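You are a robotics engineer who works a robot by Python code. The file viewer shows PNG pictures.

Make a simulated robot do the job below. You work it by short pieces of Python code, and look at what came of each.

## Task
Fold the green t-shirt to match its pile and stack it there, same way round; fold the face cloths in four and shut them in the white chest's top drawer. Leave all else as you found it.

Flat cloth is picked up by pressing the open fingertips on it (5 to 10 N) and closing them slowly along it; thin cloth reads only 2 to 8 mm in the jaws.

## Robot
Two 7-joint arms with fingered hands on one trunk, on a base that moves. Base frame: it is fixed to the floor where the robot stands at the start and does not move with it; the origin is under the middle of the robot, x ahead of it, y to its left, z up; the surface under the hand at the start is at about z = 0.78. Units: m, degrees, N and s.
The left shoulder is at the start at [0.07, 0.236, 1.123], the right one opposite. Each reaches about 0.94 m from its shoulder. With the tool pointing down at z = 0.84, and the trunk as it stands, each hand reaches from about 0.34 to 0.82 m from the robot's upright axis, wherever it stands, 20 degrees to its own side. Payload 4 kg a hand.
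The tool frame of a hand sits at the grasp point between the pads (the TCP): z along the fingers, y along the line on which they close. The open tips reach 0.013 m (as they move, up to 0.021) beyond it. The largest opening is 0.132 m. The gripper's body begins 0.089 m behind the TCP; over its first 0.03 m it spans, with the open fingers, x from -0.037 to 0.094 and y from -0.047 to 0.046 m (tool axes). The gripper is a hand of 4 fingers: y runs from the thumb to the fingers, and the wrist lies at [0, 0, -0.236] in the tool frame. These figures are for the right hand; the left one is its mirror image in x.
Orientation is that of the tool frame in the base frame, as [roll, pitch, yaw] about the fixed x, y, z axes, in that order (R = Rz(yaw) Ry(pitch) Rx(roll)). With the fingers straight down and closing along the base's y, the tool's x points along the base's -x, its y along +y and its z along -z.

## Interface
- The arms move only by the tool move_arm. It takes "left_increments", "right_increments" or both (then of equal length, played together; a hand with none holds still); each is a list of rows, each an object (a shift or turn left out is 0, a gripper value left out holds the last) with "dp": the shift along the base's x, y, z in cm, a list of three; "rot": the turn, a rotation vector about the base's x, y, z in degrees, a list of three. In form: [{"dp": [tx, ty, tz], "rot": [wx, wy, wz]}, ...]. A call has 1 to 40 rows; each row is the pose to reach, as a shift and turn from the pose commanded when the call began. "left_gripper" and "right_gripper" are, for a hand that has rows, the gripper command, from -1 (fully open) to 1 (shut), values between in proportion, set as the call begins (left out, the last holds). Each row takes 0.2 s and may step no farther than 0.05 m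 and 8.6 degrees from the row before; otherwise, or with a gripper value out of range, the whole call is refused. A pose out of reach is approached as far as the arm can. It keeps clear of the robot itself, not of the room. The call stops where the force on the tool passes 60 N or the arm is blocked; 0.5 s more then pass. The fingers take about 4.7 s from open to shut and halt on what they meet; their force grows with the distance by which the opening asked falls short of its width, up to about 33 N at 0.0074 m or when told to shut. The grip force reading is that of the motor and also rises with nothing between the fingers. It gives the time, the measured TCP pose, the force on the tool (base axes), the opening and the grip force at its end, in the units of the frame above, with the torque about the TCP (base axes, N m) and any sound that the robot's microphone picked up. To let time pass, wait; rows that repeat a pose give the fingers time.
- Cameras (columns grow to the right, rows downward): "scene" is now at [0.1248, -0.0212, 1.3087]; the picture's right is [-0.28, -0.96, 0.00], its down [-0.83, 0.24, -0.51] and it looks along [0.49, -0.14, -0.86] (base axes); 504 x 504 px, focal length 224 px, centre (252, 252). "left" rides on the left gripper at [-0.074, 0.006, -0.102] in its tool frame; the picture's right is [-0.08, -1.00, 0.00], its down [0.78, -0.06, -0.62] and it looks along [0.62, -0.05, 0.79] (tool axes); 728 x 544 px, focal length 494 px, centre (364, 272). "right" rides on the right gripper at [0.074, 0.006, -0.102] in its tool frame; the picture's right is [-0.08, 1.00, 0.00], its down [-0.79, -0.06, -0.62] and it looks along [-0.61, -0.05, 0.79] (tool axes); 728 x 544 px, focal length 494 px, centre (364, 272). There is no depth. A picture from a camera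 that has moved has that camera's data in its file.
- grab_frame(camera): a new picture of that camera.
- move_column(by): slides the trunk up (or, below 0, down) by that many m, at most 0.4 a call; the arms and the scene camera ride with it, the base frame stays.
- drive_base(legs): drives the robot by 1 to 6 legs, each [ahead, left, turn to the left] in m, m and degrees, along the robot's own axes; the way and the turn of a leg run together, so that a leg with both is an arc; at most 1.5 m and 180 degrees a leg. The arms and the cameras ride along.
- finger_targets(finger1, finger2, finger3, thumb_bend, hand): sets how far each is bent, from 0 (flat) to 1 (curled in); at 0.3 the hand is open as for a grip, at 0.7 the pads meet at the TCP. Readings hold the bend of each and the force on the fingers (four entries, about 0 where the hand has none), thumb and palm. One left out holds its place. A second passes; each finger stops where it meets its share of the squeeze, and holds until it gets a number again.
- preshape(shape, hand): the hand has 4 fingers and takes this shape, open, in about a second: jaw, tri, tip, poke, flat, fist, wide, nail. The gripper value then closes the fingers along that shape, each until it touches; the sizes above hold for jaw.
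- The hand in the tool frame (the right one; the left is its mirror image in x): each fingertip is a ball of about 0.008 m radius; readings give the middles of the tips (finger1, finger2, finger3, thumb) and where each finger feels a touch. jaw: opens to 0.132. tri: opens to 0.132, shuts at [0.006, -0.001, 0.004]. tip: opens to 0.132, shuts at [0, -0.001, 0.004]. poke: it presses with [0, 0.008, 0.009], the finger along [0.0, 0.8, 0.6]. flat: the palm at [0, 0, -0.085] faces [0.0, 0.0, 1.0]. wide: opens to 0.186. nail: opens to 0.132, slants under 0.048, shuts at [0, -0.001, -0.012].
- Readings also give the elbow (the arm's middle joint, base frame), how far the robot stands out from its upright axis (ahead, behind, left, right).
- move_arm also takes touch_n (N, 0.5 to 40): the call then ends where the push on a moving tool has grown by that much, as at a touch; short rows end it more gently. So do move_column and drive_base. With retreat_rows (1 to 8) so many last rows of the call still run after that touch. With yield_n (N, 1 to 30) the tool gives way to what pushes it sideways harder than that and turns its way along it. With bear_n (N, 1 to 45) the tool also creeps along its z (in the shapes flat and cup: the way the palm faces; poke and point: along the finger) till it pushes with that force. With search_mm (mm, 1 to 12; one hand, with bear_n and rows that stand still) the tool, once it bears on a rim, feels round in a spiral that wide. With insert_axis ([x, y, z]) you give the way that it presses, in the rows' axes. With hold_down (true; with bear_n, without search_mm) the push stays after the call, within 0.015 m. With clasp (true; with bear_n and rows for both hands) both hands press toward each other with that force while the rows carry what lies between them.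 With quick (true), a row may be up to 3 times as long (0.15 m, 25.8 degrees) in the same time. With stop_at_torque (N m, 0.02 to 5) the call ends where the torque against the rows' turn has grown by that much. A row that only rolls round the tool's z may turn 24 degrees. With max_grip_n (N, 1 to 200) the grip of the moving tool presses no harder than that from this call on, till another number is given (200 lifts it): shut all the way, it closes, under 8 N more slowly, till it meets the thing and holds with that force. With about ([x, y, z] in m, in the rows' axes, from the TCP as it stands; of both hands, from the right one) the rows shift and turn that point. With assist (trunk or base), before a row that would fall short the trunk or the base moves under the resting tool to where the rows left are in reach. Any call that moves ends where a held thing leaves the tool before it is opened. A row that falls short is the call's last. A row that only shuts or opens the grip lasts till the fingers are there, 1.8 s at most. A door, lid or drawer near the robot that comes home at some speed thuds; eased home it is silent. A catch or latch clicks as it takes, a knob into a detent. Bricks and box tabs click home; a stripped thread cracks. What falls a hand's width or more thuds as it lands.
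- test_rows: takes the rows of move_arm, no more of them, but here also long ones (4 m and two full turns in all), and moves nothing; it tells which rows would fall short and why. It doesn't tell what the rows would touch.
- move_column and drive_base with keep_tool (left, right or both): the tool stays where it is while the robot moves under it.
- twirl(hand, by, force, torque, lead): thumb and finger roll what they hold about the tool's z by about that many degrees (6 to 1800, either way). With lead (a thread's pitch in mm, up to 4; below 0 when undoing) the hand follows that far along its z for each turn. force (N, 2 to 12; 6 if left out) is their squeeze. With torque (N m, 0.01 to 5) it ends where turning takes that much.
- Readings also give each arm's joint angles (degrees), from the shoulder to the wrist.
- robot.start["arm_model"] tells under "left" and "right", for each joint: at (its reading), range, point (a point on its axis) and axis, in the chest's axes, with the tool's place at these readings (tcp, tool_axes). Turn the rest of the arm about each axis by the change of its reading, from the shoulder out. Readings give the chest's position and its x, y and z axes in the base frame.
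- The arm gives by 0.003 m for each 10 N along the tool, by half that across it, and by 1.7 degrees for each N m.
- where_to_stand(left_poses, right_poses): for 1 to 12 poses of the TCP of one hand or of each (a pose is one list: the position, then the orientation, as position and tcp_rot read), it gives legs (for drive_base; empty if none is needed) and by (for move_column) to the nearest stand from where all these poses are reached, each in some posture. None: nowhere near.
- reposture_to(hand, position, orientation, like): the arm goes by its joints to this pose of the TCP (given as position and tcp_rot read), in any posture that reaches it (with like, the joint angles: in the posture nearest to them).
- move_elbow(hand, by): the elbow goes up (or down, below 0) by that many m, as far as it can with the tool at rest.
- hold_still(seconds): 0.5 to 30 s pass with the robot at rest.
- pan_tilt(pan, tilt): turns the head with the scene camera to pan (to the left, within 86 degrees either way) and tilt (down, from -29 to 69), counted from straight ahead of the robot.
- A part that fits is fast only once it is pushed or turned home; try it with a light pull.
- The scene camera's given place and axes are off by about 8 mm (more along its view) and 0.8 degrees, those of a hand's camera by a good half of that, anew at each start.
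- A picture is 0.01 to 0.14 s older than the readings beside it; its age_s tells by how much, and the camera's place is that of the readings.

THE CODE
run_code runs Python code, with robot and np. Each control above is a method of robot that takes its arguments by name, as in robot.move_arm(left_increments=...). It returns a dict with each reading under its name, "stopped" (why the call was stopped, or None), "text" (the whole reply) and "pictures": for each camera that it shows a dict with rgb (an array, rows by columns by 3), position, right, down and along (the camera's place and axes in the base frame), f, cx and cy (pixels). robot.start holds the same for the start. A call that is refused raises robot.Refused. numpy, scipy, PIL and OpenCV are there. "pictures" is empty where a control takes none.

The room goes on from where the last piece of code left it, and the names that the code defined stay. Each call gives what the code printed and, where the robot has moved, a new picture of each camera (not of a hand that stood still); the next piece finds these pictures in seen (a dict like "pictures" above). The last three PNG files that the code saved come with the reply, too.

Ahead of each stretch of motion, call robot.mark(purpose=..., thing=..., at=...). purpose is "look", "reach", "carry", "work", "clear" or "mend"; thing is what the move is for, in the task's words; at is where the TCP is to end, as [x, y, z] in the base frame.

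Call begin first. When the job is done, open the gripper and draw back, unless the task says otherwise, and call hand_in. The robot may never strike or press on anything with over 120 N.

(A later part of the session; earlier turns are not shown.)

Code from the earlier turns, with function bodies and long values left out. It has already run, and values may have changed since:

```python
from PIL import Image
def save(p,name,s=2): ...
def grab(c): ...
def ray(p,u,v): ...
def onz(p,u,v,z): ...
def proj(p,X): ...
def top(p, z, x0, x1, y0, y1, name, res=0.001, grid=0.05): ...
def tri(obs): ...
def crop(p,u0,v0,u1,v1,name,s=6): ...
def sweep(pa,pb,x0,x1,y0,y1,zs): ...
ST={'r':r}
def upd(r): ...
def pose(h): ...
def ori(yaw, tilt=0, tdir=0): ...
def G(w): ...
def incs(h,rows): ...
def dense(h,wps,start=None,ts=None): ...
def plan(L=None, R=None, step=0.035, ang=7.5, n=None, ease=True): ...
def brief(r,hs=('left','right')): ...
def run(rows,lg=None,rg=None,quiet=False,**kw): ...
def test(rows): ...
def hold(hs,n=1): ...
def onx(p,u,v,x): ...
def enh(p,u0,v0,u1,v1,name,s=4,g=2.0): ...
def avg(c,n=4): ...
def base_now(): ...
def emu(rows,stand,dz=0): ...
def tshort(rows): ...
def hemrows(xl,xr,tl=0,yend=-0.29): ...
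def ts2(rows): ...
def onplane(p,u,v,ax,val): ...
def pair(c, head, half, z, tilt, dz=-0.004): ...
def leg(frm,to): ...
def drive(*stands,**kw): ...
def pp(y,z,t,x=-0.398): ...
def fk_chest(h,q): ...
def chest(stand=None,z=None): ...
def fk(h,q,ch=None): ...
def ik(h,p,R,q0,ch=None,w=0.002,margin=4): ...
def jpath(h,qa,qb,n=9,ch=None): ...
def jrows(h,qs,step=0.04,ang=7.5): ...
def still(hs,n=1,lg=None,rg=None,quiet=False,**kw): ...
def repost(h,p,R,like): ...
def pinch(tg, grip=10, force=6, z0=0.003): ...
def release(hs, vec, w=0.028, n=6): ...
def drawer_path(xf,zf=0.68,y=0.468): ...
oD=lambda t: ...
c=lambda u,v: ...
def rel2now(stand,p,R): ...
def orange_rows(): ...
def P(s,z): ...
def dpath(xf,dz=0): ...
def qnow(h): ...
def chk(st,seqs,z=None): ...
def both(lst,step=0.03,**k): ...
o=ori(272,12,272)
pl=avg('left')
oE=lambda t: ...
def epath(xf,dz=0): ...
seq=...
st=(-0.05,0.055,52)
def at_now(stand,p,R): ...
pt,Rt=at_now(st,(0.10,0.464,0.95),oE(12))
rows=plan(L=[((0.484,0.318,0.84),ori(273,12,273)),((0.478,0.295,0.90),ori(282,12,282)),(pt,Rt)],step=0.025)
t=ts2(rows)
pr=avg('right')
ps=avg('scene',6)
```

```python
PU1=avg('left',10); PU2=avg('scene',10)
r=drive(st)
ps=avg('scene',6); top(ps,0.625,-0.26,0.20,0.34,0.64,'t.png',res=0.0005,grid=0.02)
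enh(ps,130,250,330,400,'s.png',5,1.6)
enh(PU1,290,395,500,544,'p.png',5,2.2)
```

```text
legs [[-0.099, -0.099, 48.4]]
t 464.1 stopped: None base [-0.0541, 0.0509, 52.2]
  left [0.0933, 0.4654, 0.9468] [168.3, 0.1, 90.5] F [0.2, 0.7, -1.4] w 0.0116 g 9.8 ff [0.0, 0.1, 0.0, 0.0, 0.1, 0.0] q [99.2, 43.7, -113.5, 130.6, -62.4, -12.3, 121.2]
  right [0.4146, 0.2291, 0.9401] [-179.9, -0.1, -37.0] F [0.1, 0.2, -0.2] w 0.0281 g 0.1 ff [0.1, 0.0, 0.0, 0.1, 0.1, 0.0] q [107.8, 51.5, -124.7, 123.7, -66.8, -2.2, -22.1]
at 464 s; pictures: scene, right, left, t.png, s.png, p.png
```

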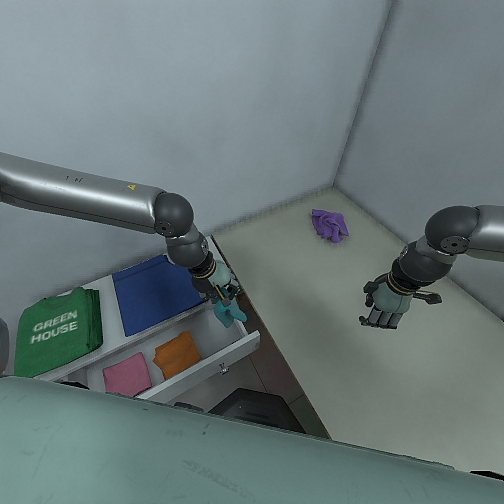

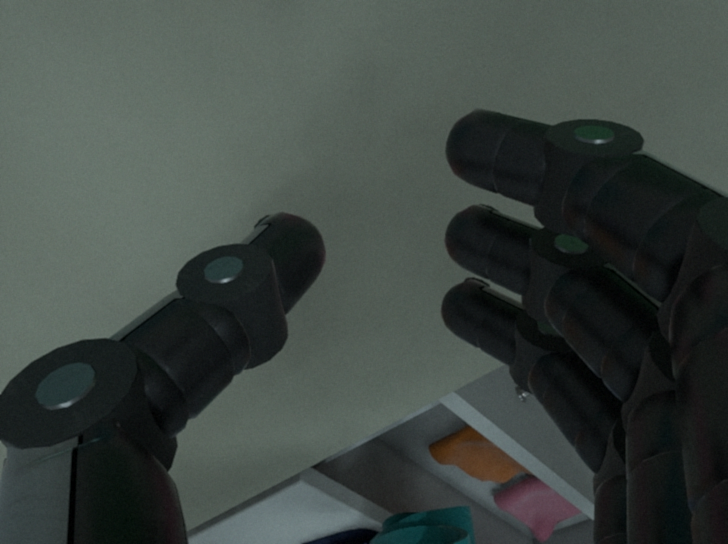

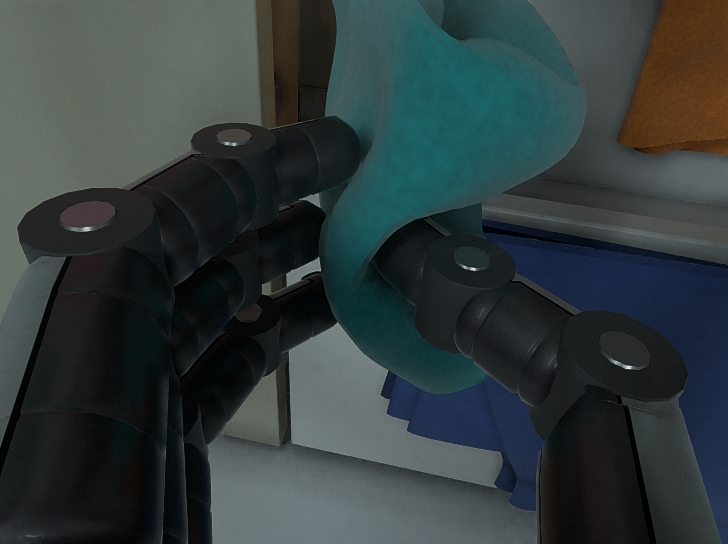

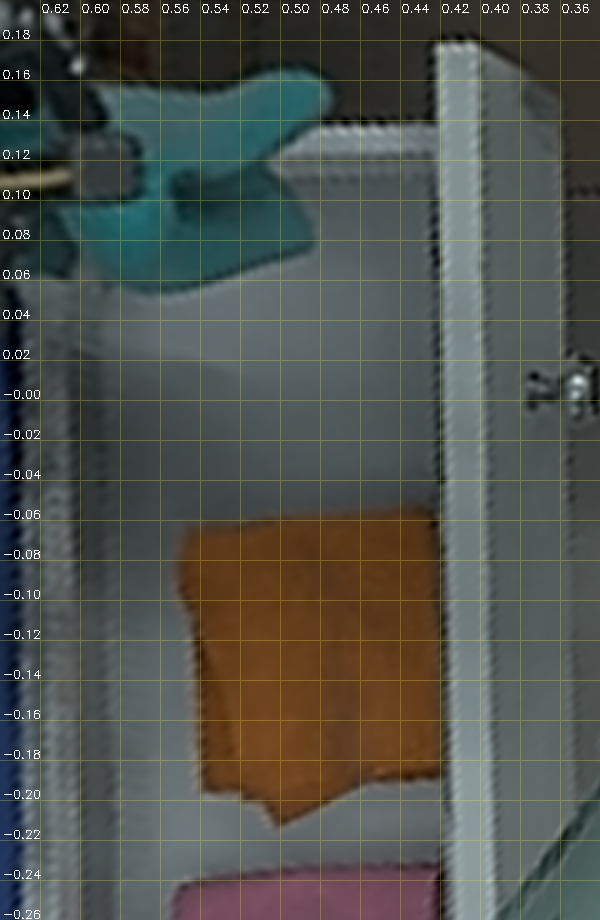

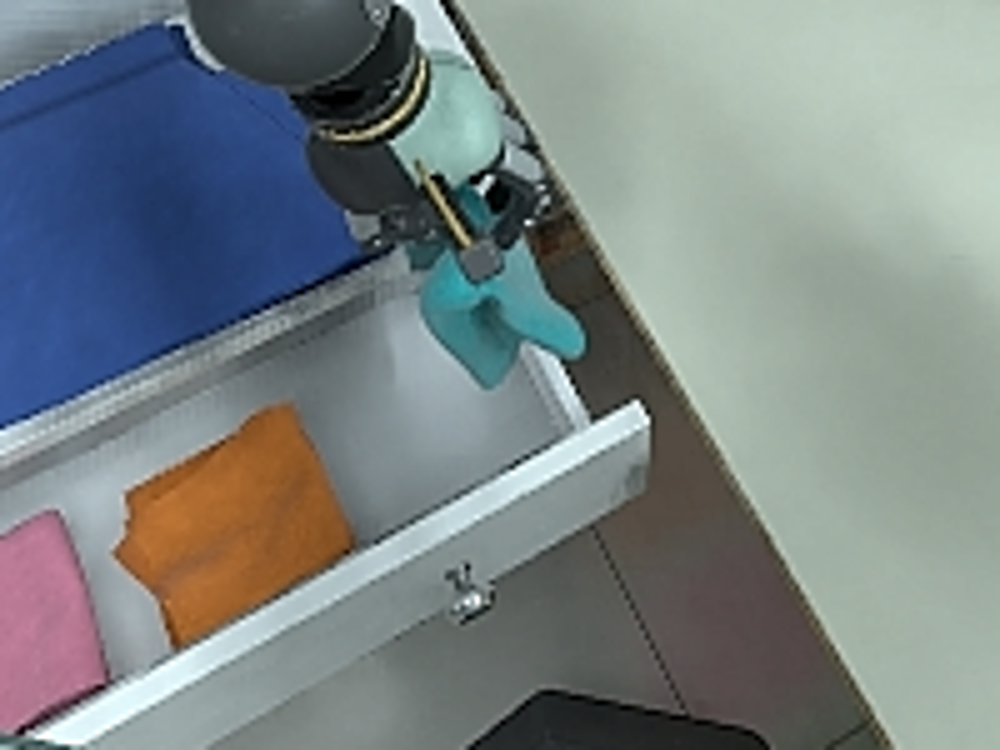

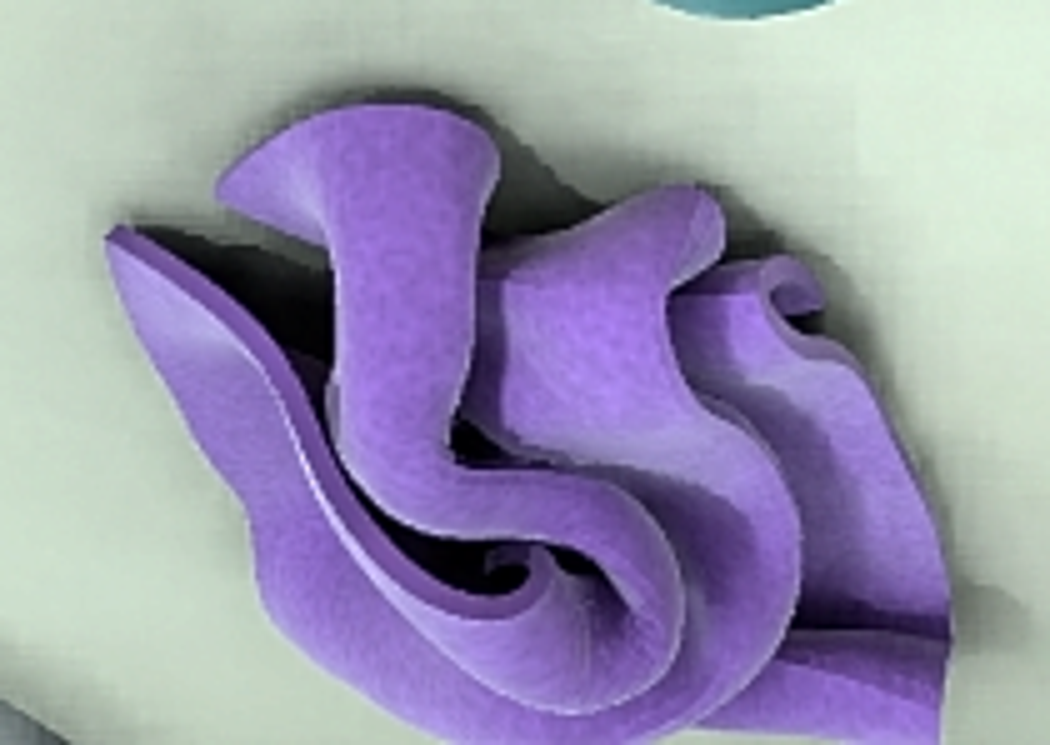

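```python
W=[((0.063,0.465,0.86),oE(12)),((0.068,0.465,0.80),oE(13)),((0.088,0.465,0.762),oE(18))]
rows=plan(L=W,step=0.03); t=ts2(rows); print(t)
if 'every row' in t: r=run(rows)
ps=avg('scene',6); enh(ps,130,250,330,400,'s.png',5,1.6)
pl=avg('left'); Image.fromarray(np.clip(pl['rgb']*1.8,0,255).astype(np.uint8)).save('l.png')
```

```text
every row is in reach
t 468.5 stopped: None base [-0.0541, 0.0509, 52.2]
  left [0.0871, 0.4642, 0.7617] [162.1, -0.2, 89.9] F [-0.1, 0.7, -1.3] w 0.0102 g 10.2 ff [0.0, 0.0, 0.0, 0.1, 0.0, 0.0] q [74.1, 43.8, -123.2, 112.8, -31.4, -28.8, 91.1]
  >> left joints allow a turn about the tool's z of: [270.0, -90.0]
at 469 s; pictures: scene, left, s.png, l.png
```

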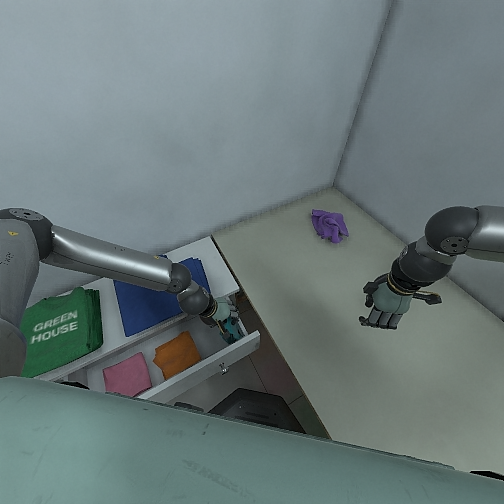

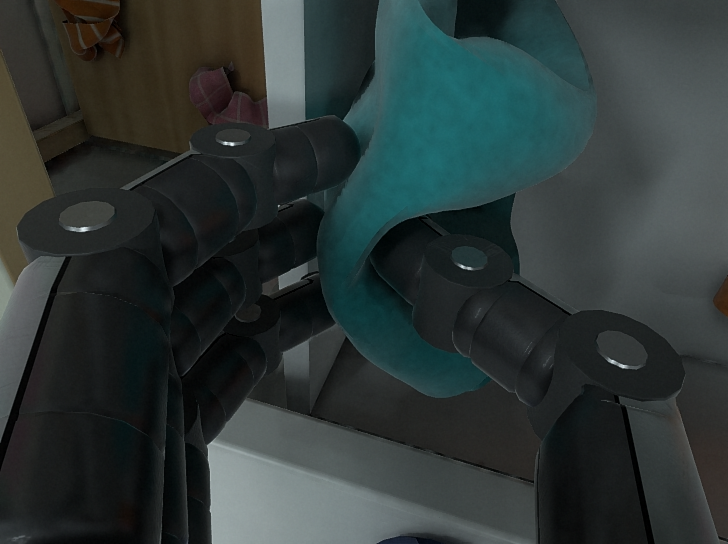

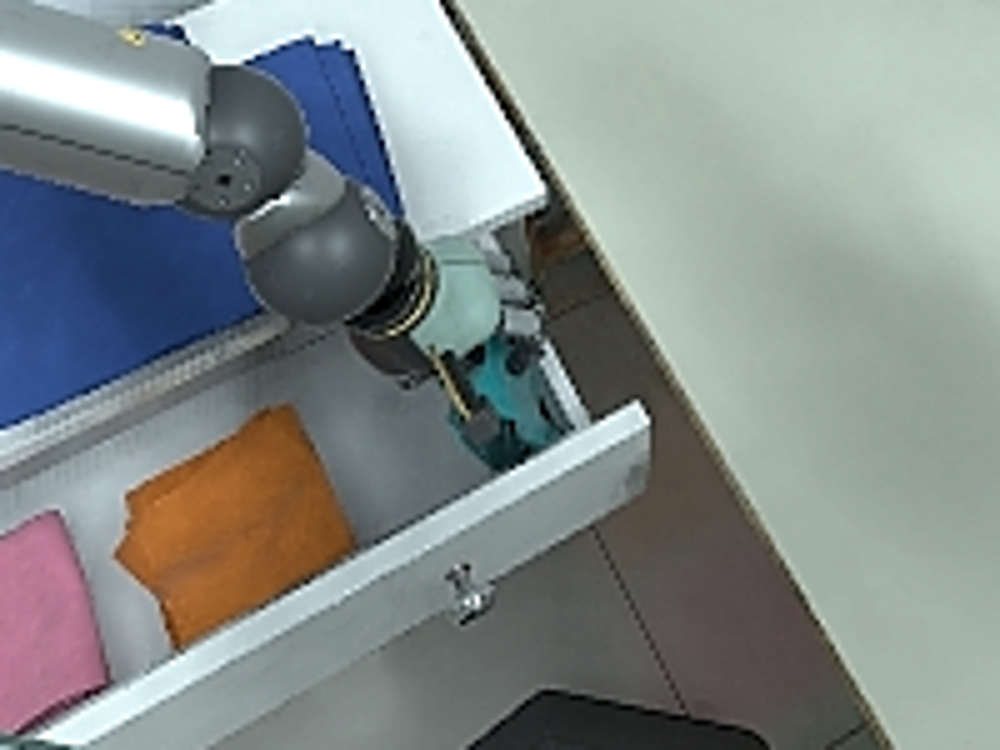

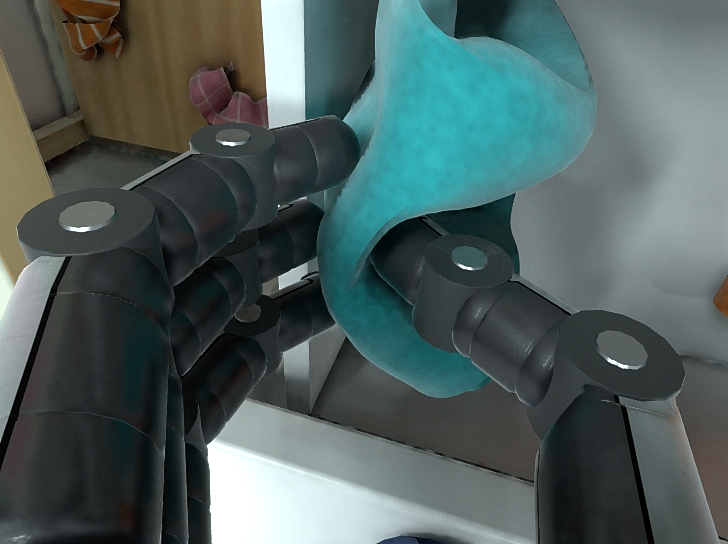

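```python
pl=avg('left',10); enh(pl,20,0,290,160,'l.png',5,2.6)
for uv in [(60,15),(125,10),(95,58),(192,100),(265,105),(215,68)]: print(uv,onz(pl,*uv,0.2).round(3),onz(pl,*uv,0.3).round(3))
```

```text
(60, 15) [0.75  0.582 0.2  ] [0.645 0.553 0.3  ]
(125, 10) [0.627 0.56  0.2  ] [0.541 0.534 0.3  ]
(95, 58) [0.703 0.638 0.2  ] [0.606 0.6   0.3  ]
(192, 100) [0.535 0.675 0.2  ] [0.463 0.632 0.3  ]
(265, 105) [0.409 0.66  0.2  ] [0.356 0.619 0.3  ]
(215, 68) [0.487 0.619 0.2  ] [0.423 0.584 0.3  ]
at 469 s; pictures: l.png
```

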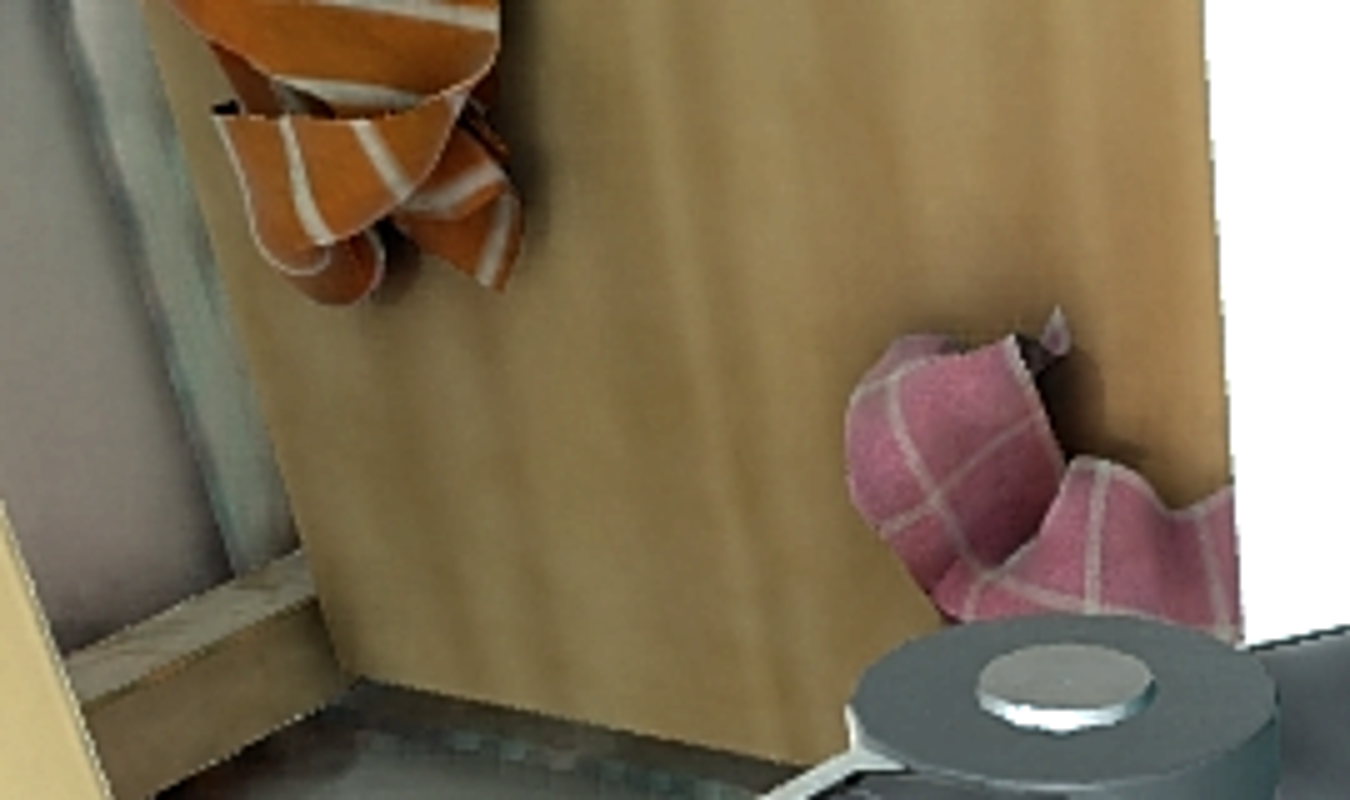

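```python
W=[((0.076,0.465,0.735),oE(21)),((0.025,0.468,0.707),oE(24)),((-0.008,0.479,0.688),oE(24)),((-0.024,0.482,0.664),oE(22))]
rows=plan(L=W,step=0.018); t=ts2(rows); print(t)
if 'every row' in t: r=run(rows,touch_n=4)
ps=avg('scene',6); enh(ps,130,250,330,400,'s.png',5,1.6)
pl=avg('left'); Image.fromarray(np.clip(pl['rgb']*1.8,0,255).astype(np.uint8)).save('l.png')
```

```text
every row is in reach
t 475.1 stopped: None base [-0.0541, 0.0509, 52.2]
  left [-0.024, 0.4816, 0.6649] [157.9, 0.1, 90.1] F [0.2, 0.5, -0.6] w 0.0102 g 10.3 ff [0.1, 0.0, 0.0, 0.0, 0.0, 0.0] q [54.6, 56.9, -122.5, 102.6, -6.8, -20.9, 62.4]
  >> left joints allow a turn about the tool's z of: [240.0, -120.0]
at 475 s; pictures: scene, left, s.png, l.png
```

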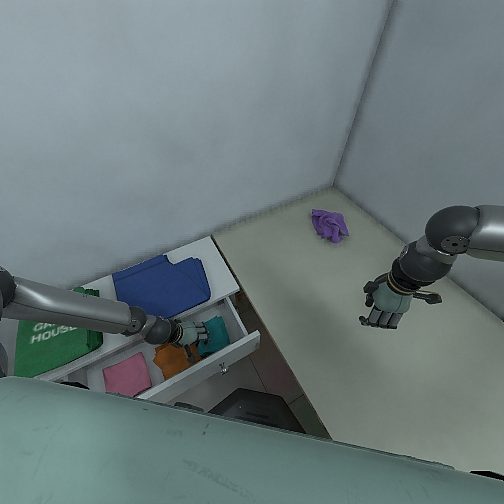

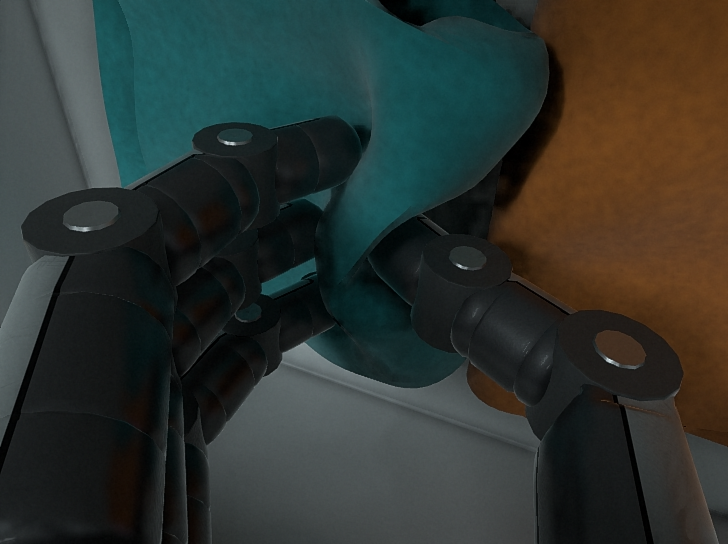

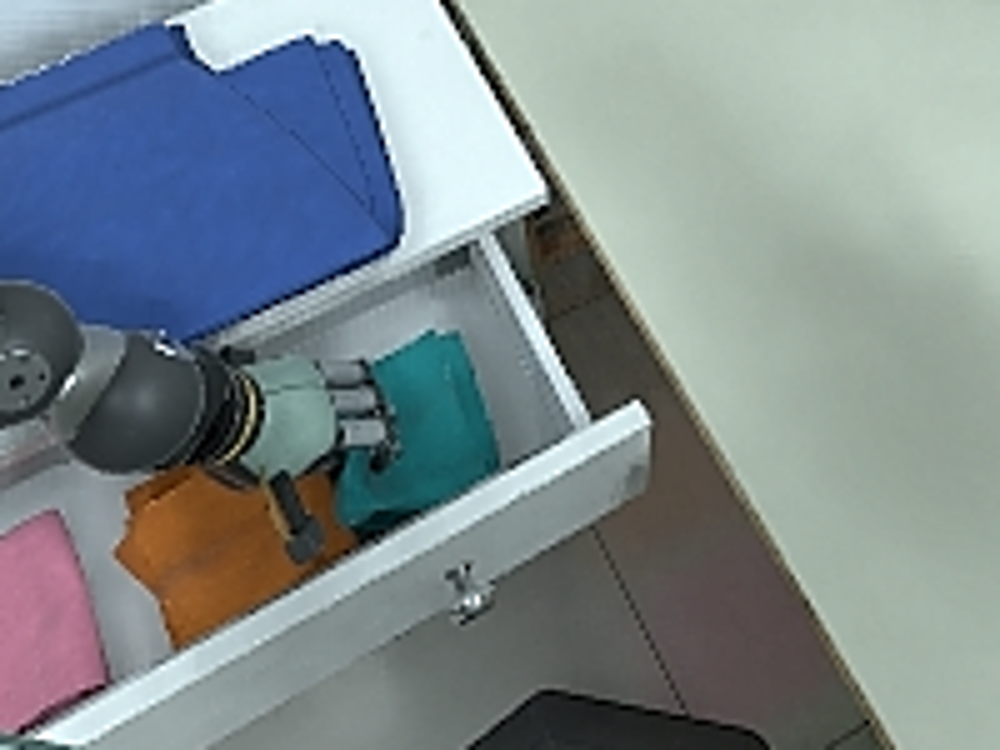

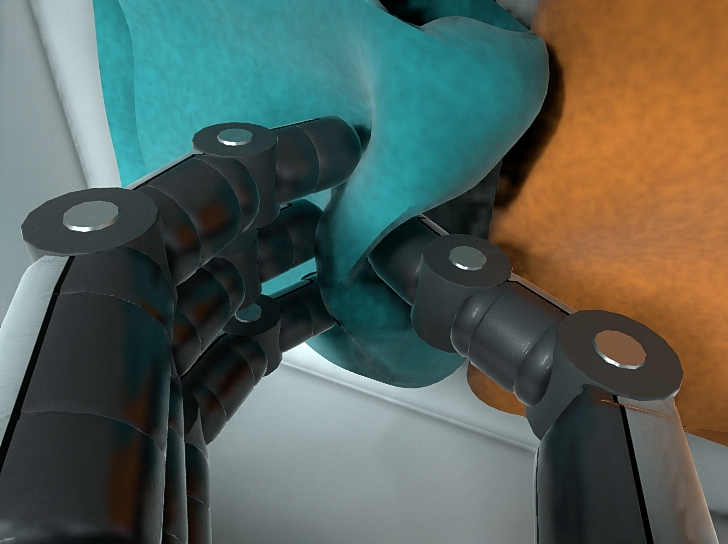

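```python
robot.mark(purpose='clear',thing='face cloths (teal)',at=[0.02,0.465,0.87])
release(('left',),(-0.006,0,0.004),w=0.04,n=8)
rows=plan(L=[((-0.046,0.482,0.682),oE(18)),((-0.05,0.478,0.73),oE(12)),((-0.02,0.47,0.81),oE(4))],step=0.022); t=ts2(rows); print(t)
if 'every row' in t: r=run(rows)
ps=avg('scene',6); enh(ps,130,250,330,400,'s.png',5,1.6)
pl=avg('left'); Image.fromarray(np.clip(pl['rgb']*1.8,0,255).astype(np.uint8)).save('l.png')
top(pl,0.637,-0.26,0.14,0.36,0.62,'t.png',res=0.0005,grid=0.02)
```

```text
t 478.0 stopped: None base [-0.0541, 0.0509, 52.2]
  left [-0.0299, 0.4819, 0.6692] [157.9, 0.0, 90.2] F [0.0, 0.4, -0.7] w 0.0406 g 0.2 ff [0.0, 0.1, 0.1, 0.0, 0.1, 0.0] q [54.8, 58.1, -122.5, 103.6, -6.8, -20.9, 61.9]
  >> left joints allow a turn about the tool's z of: [240.0, -120.0]
every row is in reach
t 480.2 stopped: None base [-0.0541, 0.0509, 52.2]
  left [-0.0193, 0.4707, 0.8096] [176.1, 0.0, 90.0] F [0.0, 0.5, -0.9] w 0.0406 g 0.0 ff [0.1, 0.0, 0.0, 0.0, 0.1, 0.1] q [77.6, 54.0, -116.9, 124.0, -57.4, -27.0, 100.8]
  >> left joints allow a turn about the tool's z of: [280.0, -70.0]
at 480 s; pictures: scene, left, s.png, l.png, t.png
```

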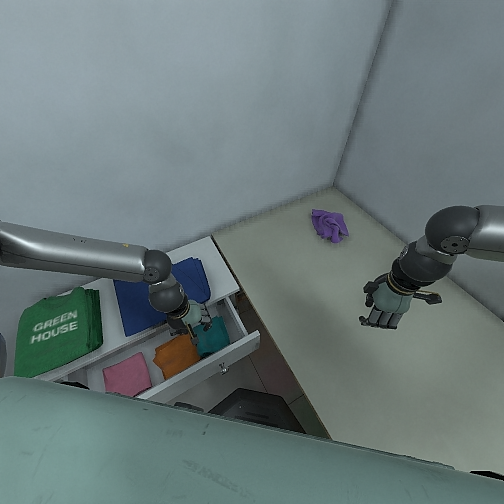

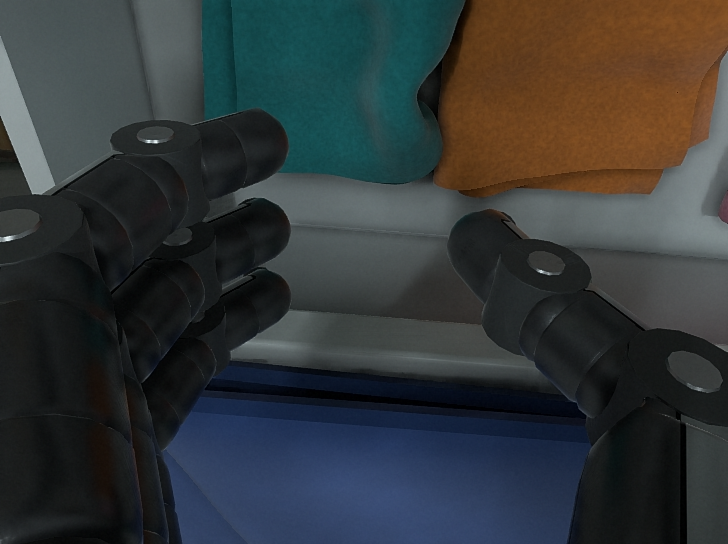

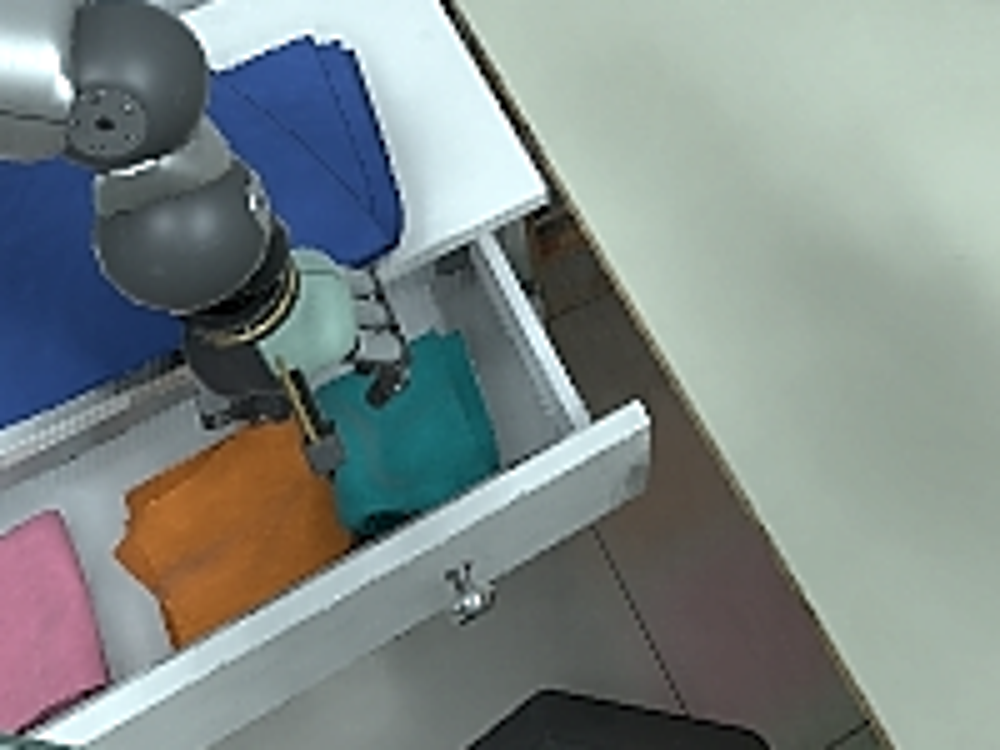

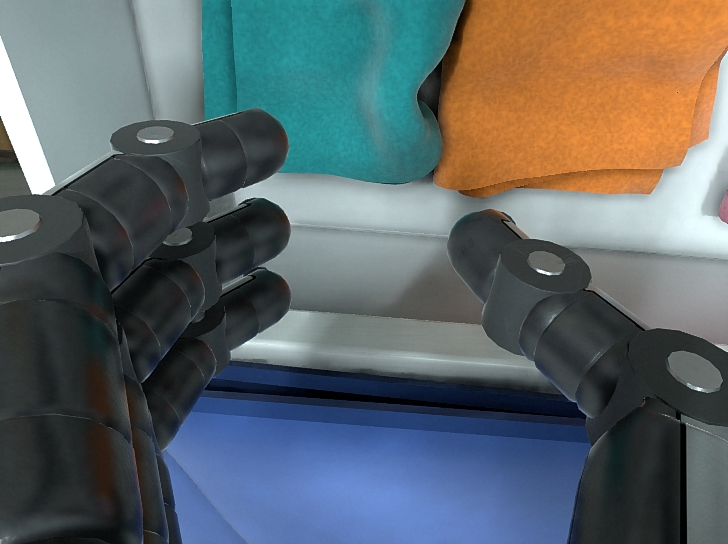

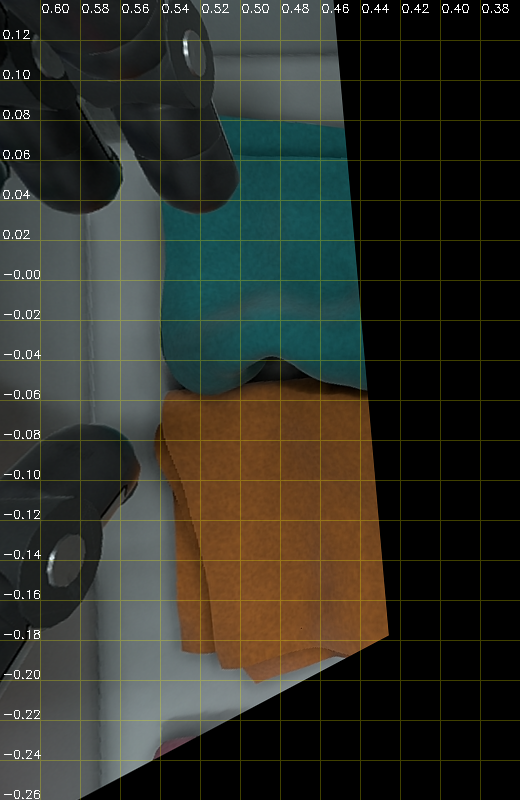

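```python
def topg(p,z,x0,x1,y0,y1,name,res,grid,g=1.8):
    q=dict(p); q['rgb']=np.clip(np.asarray(p['rgb']).astype(float)*g,0,255).astype(np.uint8); return top(q,z,x0,x1,y0,y1,name,res=res,grid=grid)
topg(PU1,0.795,0.54,0.80,0.50,0.80,'p1.png',0.0003,0.02,2.0)
topg(PU2,0.79,0.54,0.80,0.50,0.80,'p2.png',0.0003,0.02,1.6)
PU3=avg('scene',10); topg(PU3,0.79,0.54,0.80,0.50,0.80,'p3.png',0.0003,0.02,1.6)
print(PU1['position'],PU2['position'],PU3['position'])
```

```text
[0.3303 0.3093 1.0481] [0.1256 0.2059 1.5079] [0.0214 0.1687 1.5079]
at 480 s; pictures: p1.png, p2.png, p3.png
```

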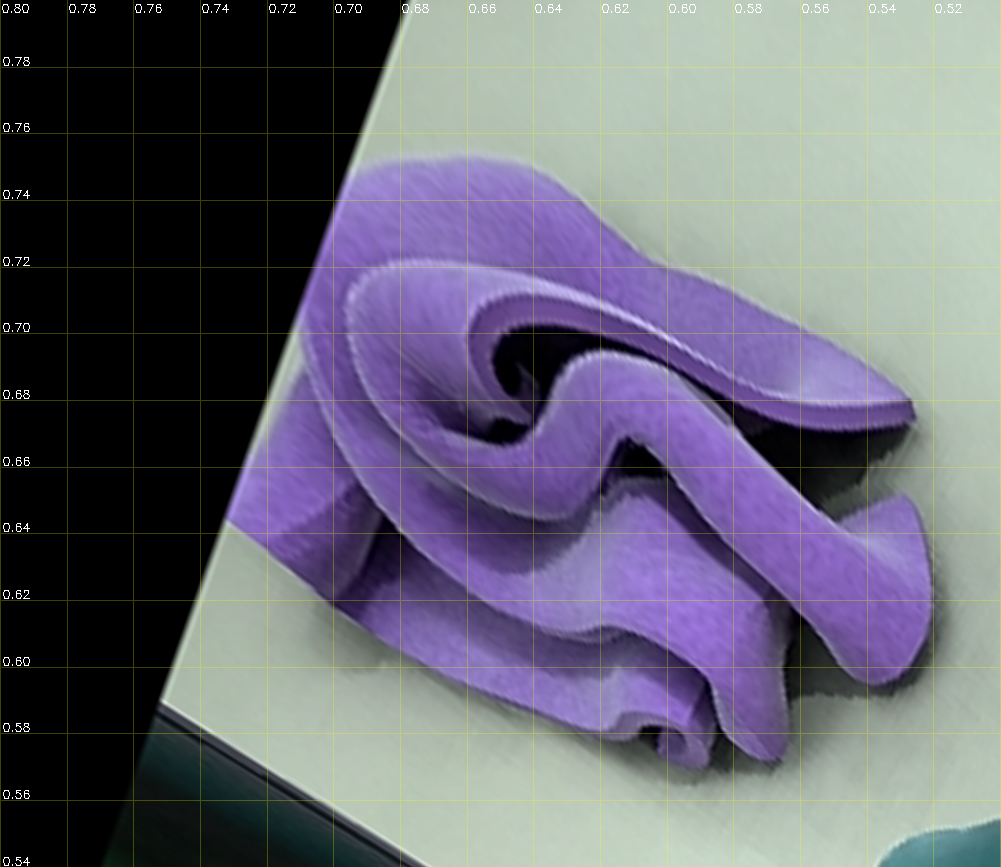

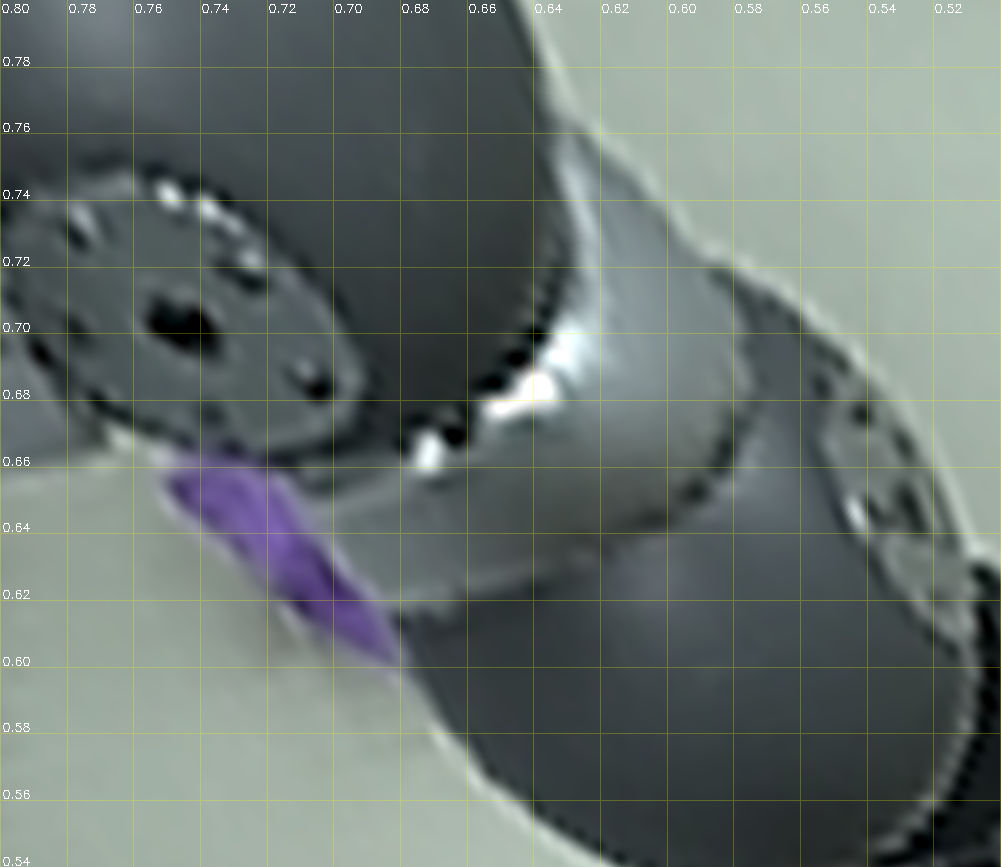

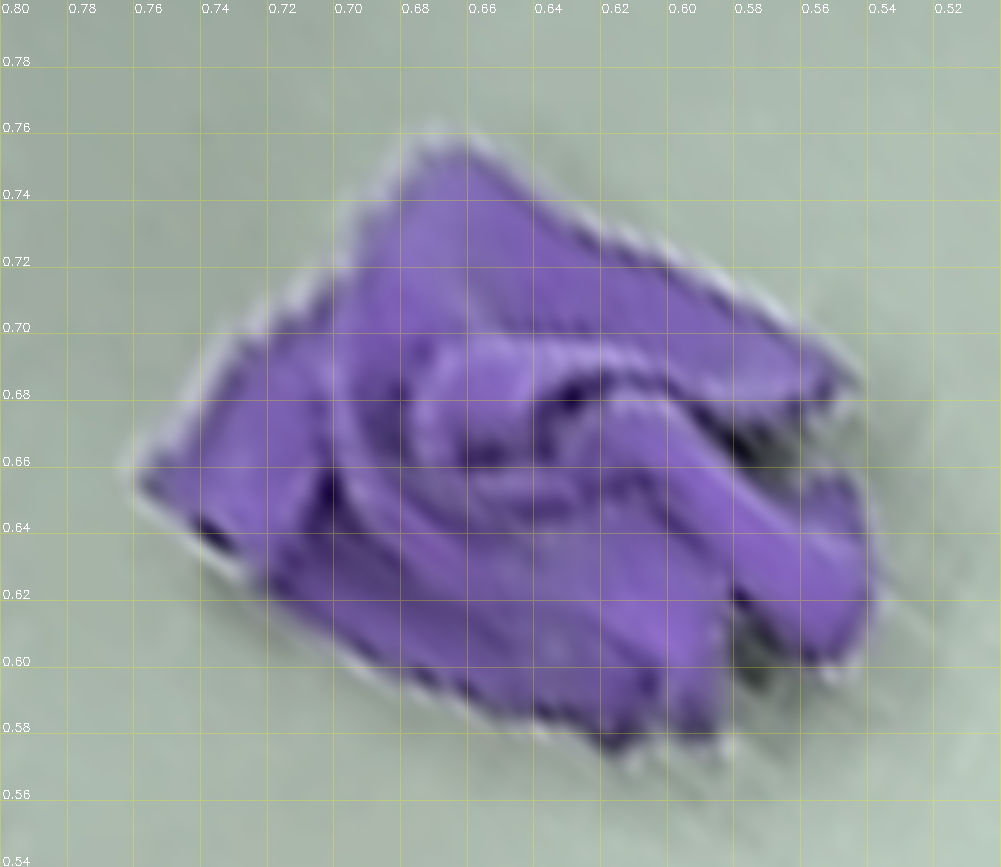

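```python
seqR=[((0.66,0.55,0.88),ori(165,8,40)),((0.68,0.56,0.797),ori(165,8,40)),((0.68,0.56,0.797),ori(165)),((0.55,0.42,0.82),ori(170)),((0.47,0.27,0.82),ori(180))]
for s_ in [(-0.01,0.18,52),(-0.01,0.18,60),(0.0,0.19,66)]:
    chk(s_,(('right',seqR,qnow('right')),))
print(ST['r']['left_elbow'],ST['r']['right_elbow'])
```

```text
(-0.01, 0.18, 52) None
  r (0.66, 0.55, 0.88) [  88.   23. -120.   47.  -59.   13.    8.] 0.0 0.0
  r (0.68, 0.56, 0.797) [  75.    7. -143.   16.  -43.   37.   15.] 0.0 0.1
  r (0.68, 0.56, 0.797) [  75.    7. -143.   15.  -45.   42.   13.] 0.013 5.0
  r (0.55, 0.42, 0.82) [  98.   34. -140.   88.  -44.    8.   26.] 0.0 0.0
  r (0.47, 0.27, 0.82) [ 100.   56. -143.  119.  -47.  -15.   17.] 0.0 0.0
(-0.01, 0.18, 60) None
  r (0.66, 0.55, 0.88) [  90.   38. -118.   61.  -59.    7.   11.] 0.0 0.0
  r (0.68, 0.56, 0.797) [  79.   28. -122.   39.  -51.   16.    7.] 0.0 0.0
  r (0.68, 0.56, 0.797) [  74.   16. -143.   16.  -47.   45.   12.] 0.002 0.9
  r (0.55, 0.42, 0.82) [  99.   47. -142.   95.  -45.    3.   26.] 0.0 0.0
  r (0.47, 0.27, 0.82) [ 100.   71. -143.  123.  -50.  -19.   13.] 0.0 0.0
(0.0, 0.19, 66) None
  r (0.66, 0.55, 0.88) [  92.   51. -120.   73.  -59.    3.   15.] 0.0 0.0
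  r (0.68, 0.56, 0.797) [  81.   43. -121.   56.  -49.    8.   12.] 0.0 0.0
  r (0.68, 0.56, 0.797) [  80.   34. -127.   39.  -54.   25.    8.] 0.0 0.0
  r (0.55, 0.42, 0.82) [  91.   64. -126.  101.  -55.   -6.   21.] 0.0 0.0
  r (0.47, 0.27, 0.82) [  88.   86. -131.  127.  -54.  -24.    9.] 0.0 0.0
[-0.27, 0.5869, 1.2499] [0.5232, -0.008, 1.368]
at 480 s; pictures: none, as the robot has not moved
```

```python
robot.mark(purpose='reach',thing='face cloths (purple)',at=[0.68,0.56,0.797])
S1=(-0.015,0.18,63)
def relpose(a,l,z,yaw,tilt=0,tdir=0):
    b,h=base_now(); c,s=np.cos(np.radians(h)),np.sin(np.radians(h))
    return (np.array([b[0]+a*c-l*s,b[1]+a*s+l*c,z]),ori(yaw+h,tilt,tdir+h))
pL=relpose(0.43,0.23,0.94,215)
pR=rel2now(S1,np.array([0.635,0.535,0.90]),ori(175,6,40))
pr0,Rr0=pose('right')
rows=plan(L=[((-0.005,0.47,0.89),ori(335)),pL],R=[((pr0+pR[0])/2,ori(205)),pR],step=0.035,ang=8); t=ts2(rows); print(len(rows['left']),t,pL[0],pR[0])
if 'every row' in t:
    run(rows,lg=G(0.03),rg=G(0.03))
    r=drive(S1)
    pr=avg('right',8); ps=avg('scene',8)
    Image.fromarray(np.clip(pr['rgb']*1.8,0,255).astype(np.uint8)).save('r.png')
    topg(pr,0.785,0.56,0.80,0.48,0.74,'t.png',0.0003,0.02,2.0)
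```

```text
14 every row is in reach [0.02771438 0.53163528 0.94      ] [0.65090708 0.27781412 0.9       ]
t 483.5 stopped: None base [-0.0541, 0.0509, 52.2]
  left [0.0276, 0.5313, 0.9396] [179.8, 0.3, -2.8] F [-0.1, 0.2, -0.6] w 0.0317 g 0.1 ff [0.0, 0.0, 0.0, 0.1, 0.0, 0.0] q [98.8, 48.8, -113.0, 122.2, -73.2, -3.5, 16.5]
  right [0.6508, 0.278, 0.9] [-175.7, 4.3, -105.6] F [-0.1, -0.1, 0.1] w 0.029 g 0.1 ff [0.0, 0.0, 0.1, 0.0, 0.0, 0.0] q [96.3, 48.6, -120.8, 76.7, -61.5, 4.9, 7.8]
  >> left joints allow a turn about the tool's z of: [190.0, -150.0]
  >> right joints allow a turn about the tool's z of: [170.0, -190.0]
legs [[0.13, 0.036, 10.8]]
t 485.6 stopped: None base [-0.012, 0.1825, 63.4]
  left [-0.0249, 0.6679, 0.9393] [179.7, 0.3, 8.3] F [-0.2, 0.3, -0.7] w 0.0317 g 0.0 ff [0.0, 0.1, 0.0, 0.0, 0.1, 0.0] q [98.8, 48.8, -113.0, 122.3, -73.2, -3.6, 16.7]
  right [0.6357, 0.5375, 0.8998] [-175.7, 4.2, -94.6] F [-0.3, 0.5, -0.1] w 0.029 g 0.0 ff [0.0, 0.0, 0.1, 0.1, 0.0, 0.0] q [96.2, 48.7, -120.8, 76.7, -61.5, 5.0, 7.6]
at 486 s; pictures: scene, right, left, r.png, t.png
```

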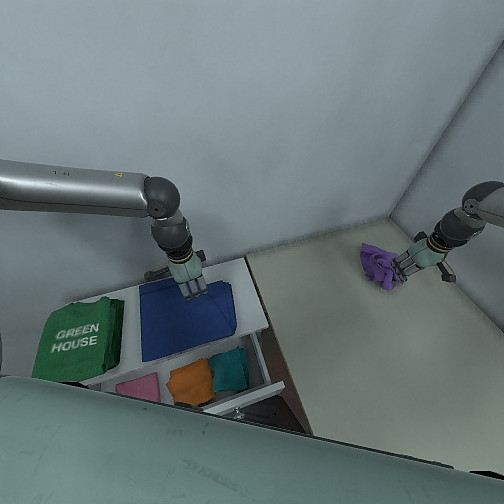

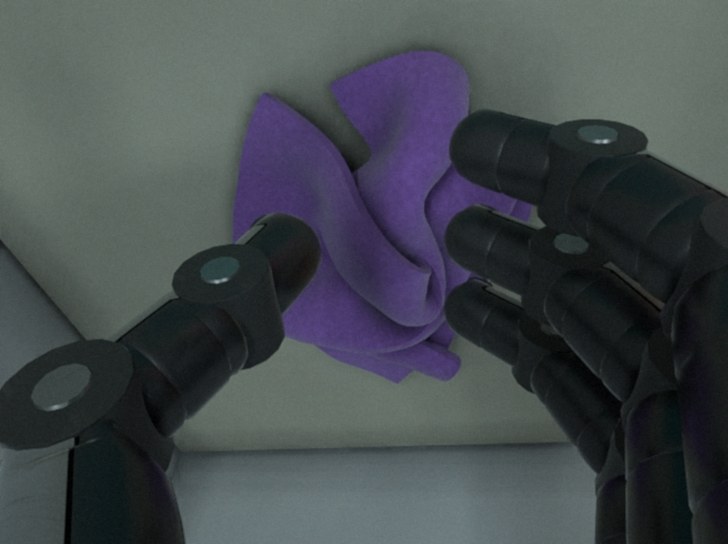

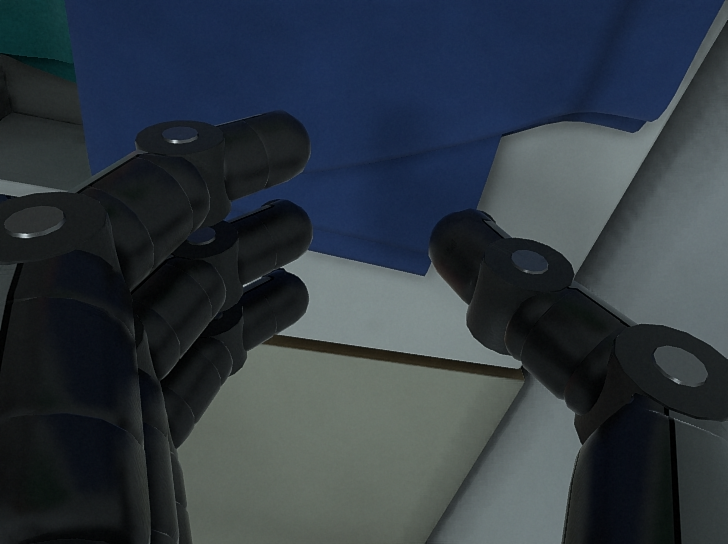

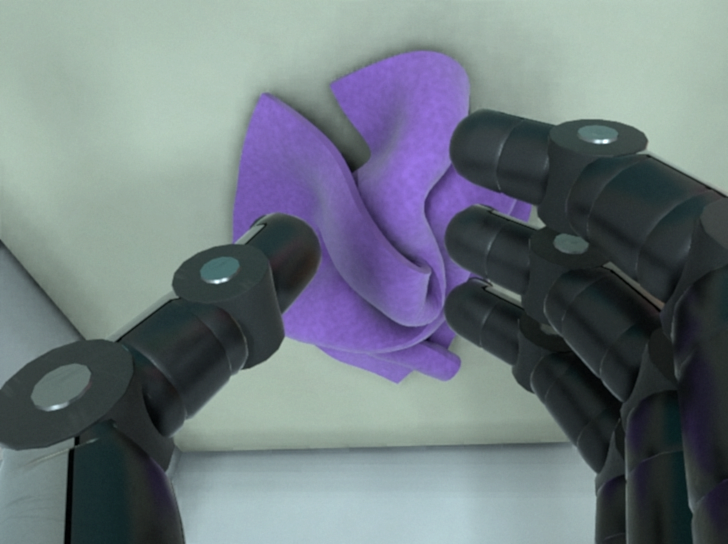

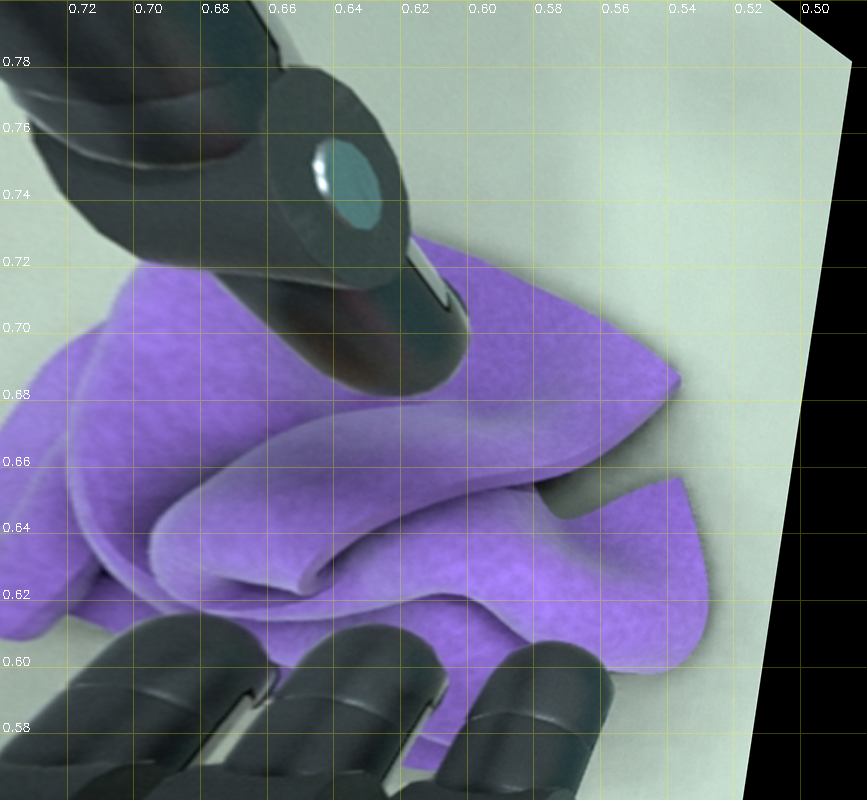

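```python
o=ori(152,2,100)
rows=plan(R=[((0.682,0.563,0.85),o),((0.6893,0.568,0.82),o),((0.6893,0.568,0.7975),o)],step=0.022); t=ts2(rows); print(t)
if 'every row' in t:
    run(rows,rg=G(0.029))
    r=still(('right',),5,bear_n=6); print(r['right_fingertips'])
    pr=avg('right',6); enh(pr,150,40,620,460,'r.png',2,2.0)
```

```text
every row is in reach
t 487.7 stopped: None base [-0.0121, 0.1824, 63.4]
  right [0.6908, 0.5694, 0.7974] [178.9, 1.7, -117.7] F [0.4, -0.7, 0.6] w 0.029 g 0.0 ff [0.0, 0.1, 0.0, 0.1, 0.0, 0.0] q [75.0, 22.8, -130.8, 18.7, -53.1, 37.0, 15.4]
  >> right joints allow a turn about the tool's z of: [150.0, -200.0]
t 489.1 stopped: None base [-0.0121, 0.1824, 63.4]
  right [0.6904, 0.5692, 0.795] [178.5, 1.6, -117.9] F [0.5, -0.4, 5.8] w 0.0281 g 0.0 ff [0.1, 0.1, 0.0, 0.0, 0.0, 0.0] q [74.5, 22.3, -133.1, 17.8, -51.4, 39.4, 17.2]
  >> right joints allow a turn about the tool's z of: [150.0, -200.0]
[[0.0229, 0.0213, 0.0043], [-0.0002, 0.0217, 0.0055], [-0.0224, 0.0231, 0.0049], [-0.0002, -0.0236, 0.004]]
at 489 s; pictures: scene, right, r.png
```

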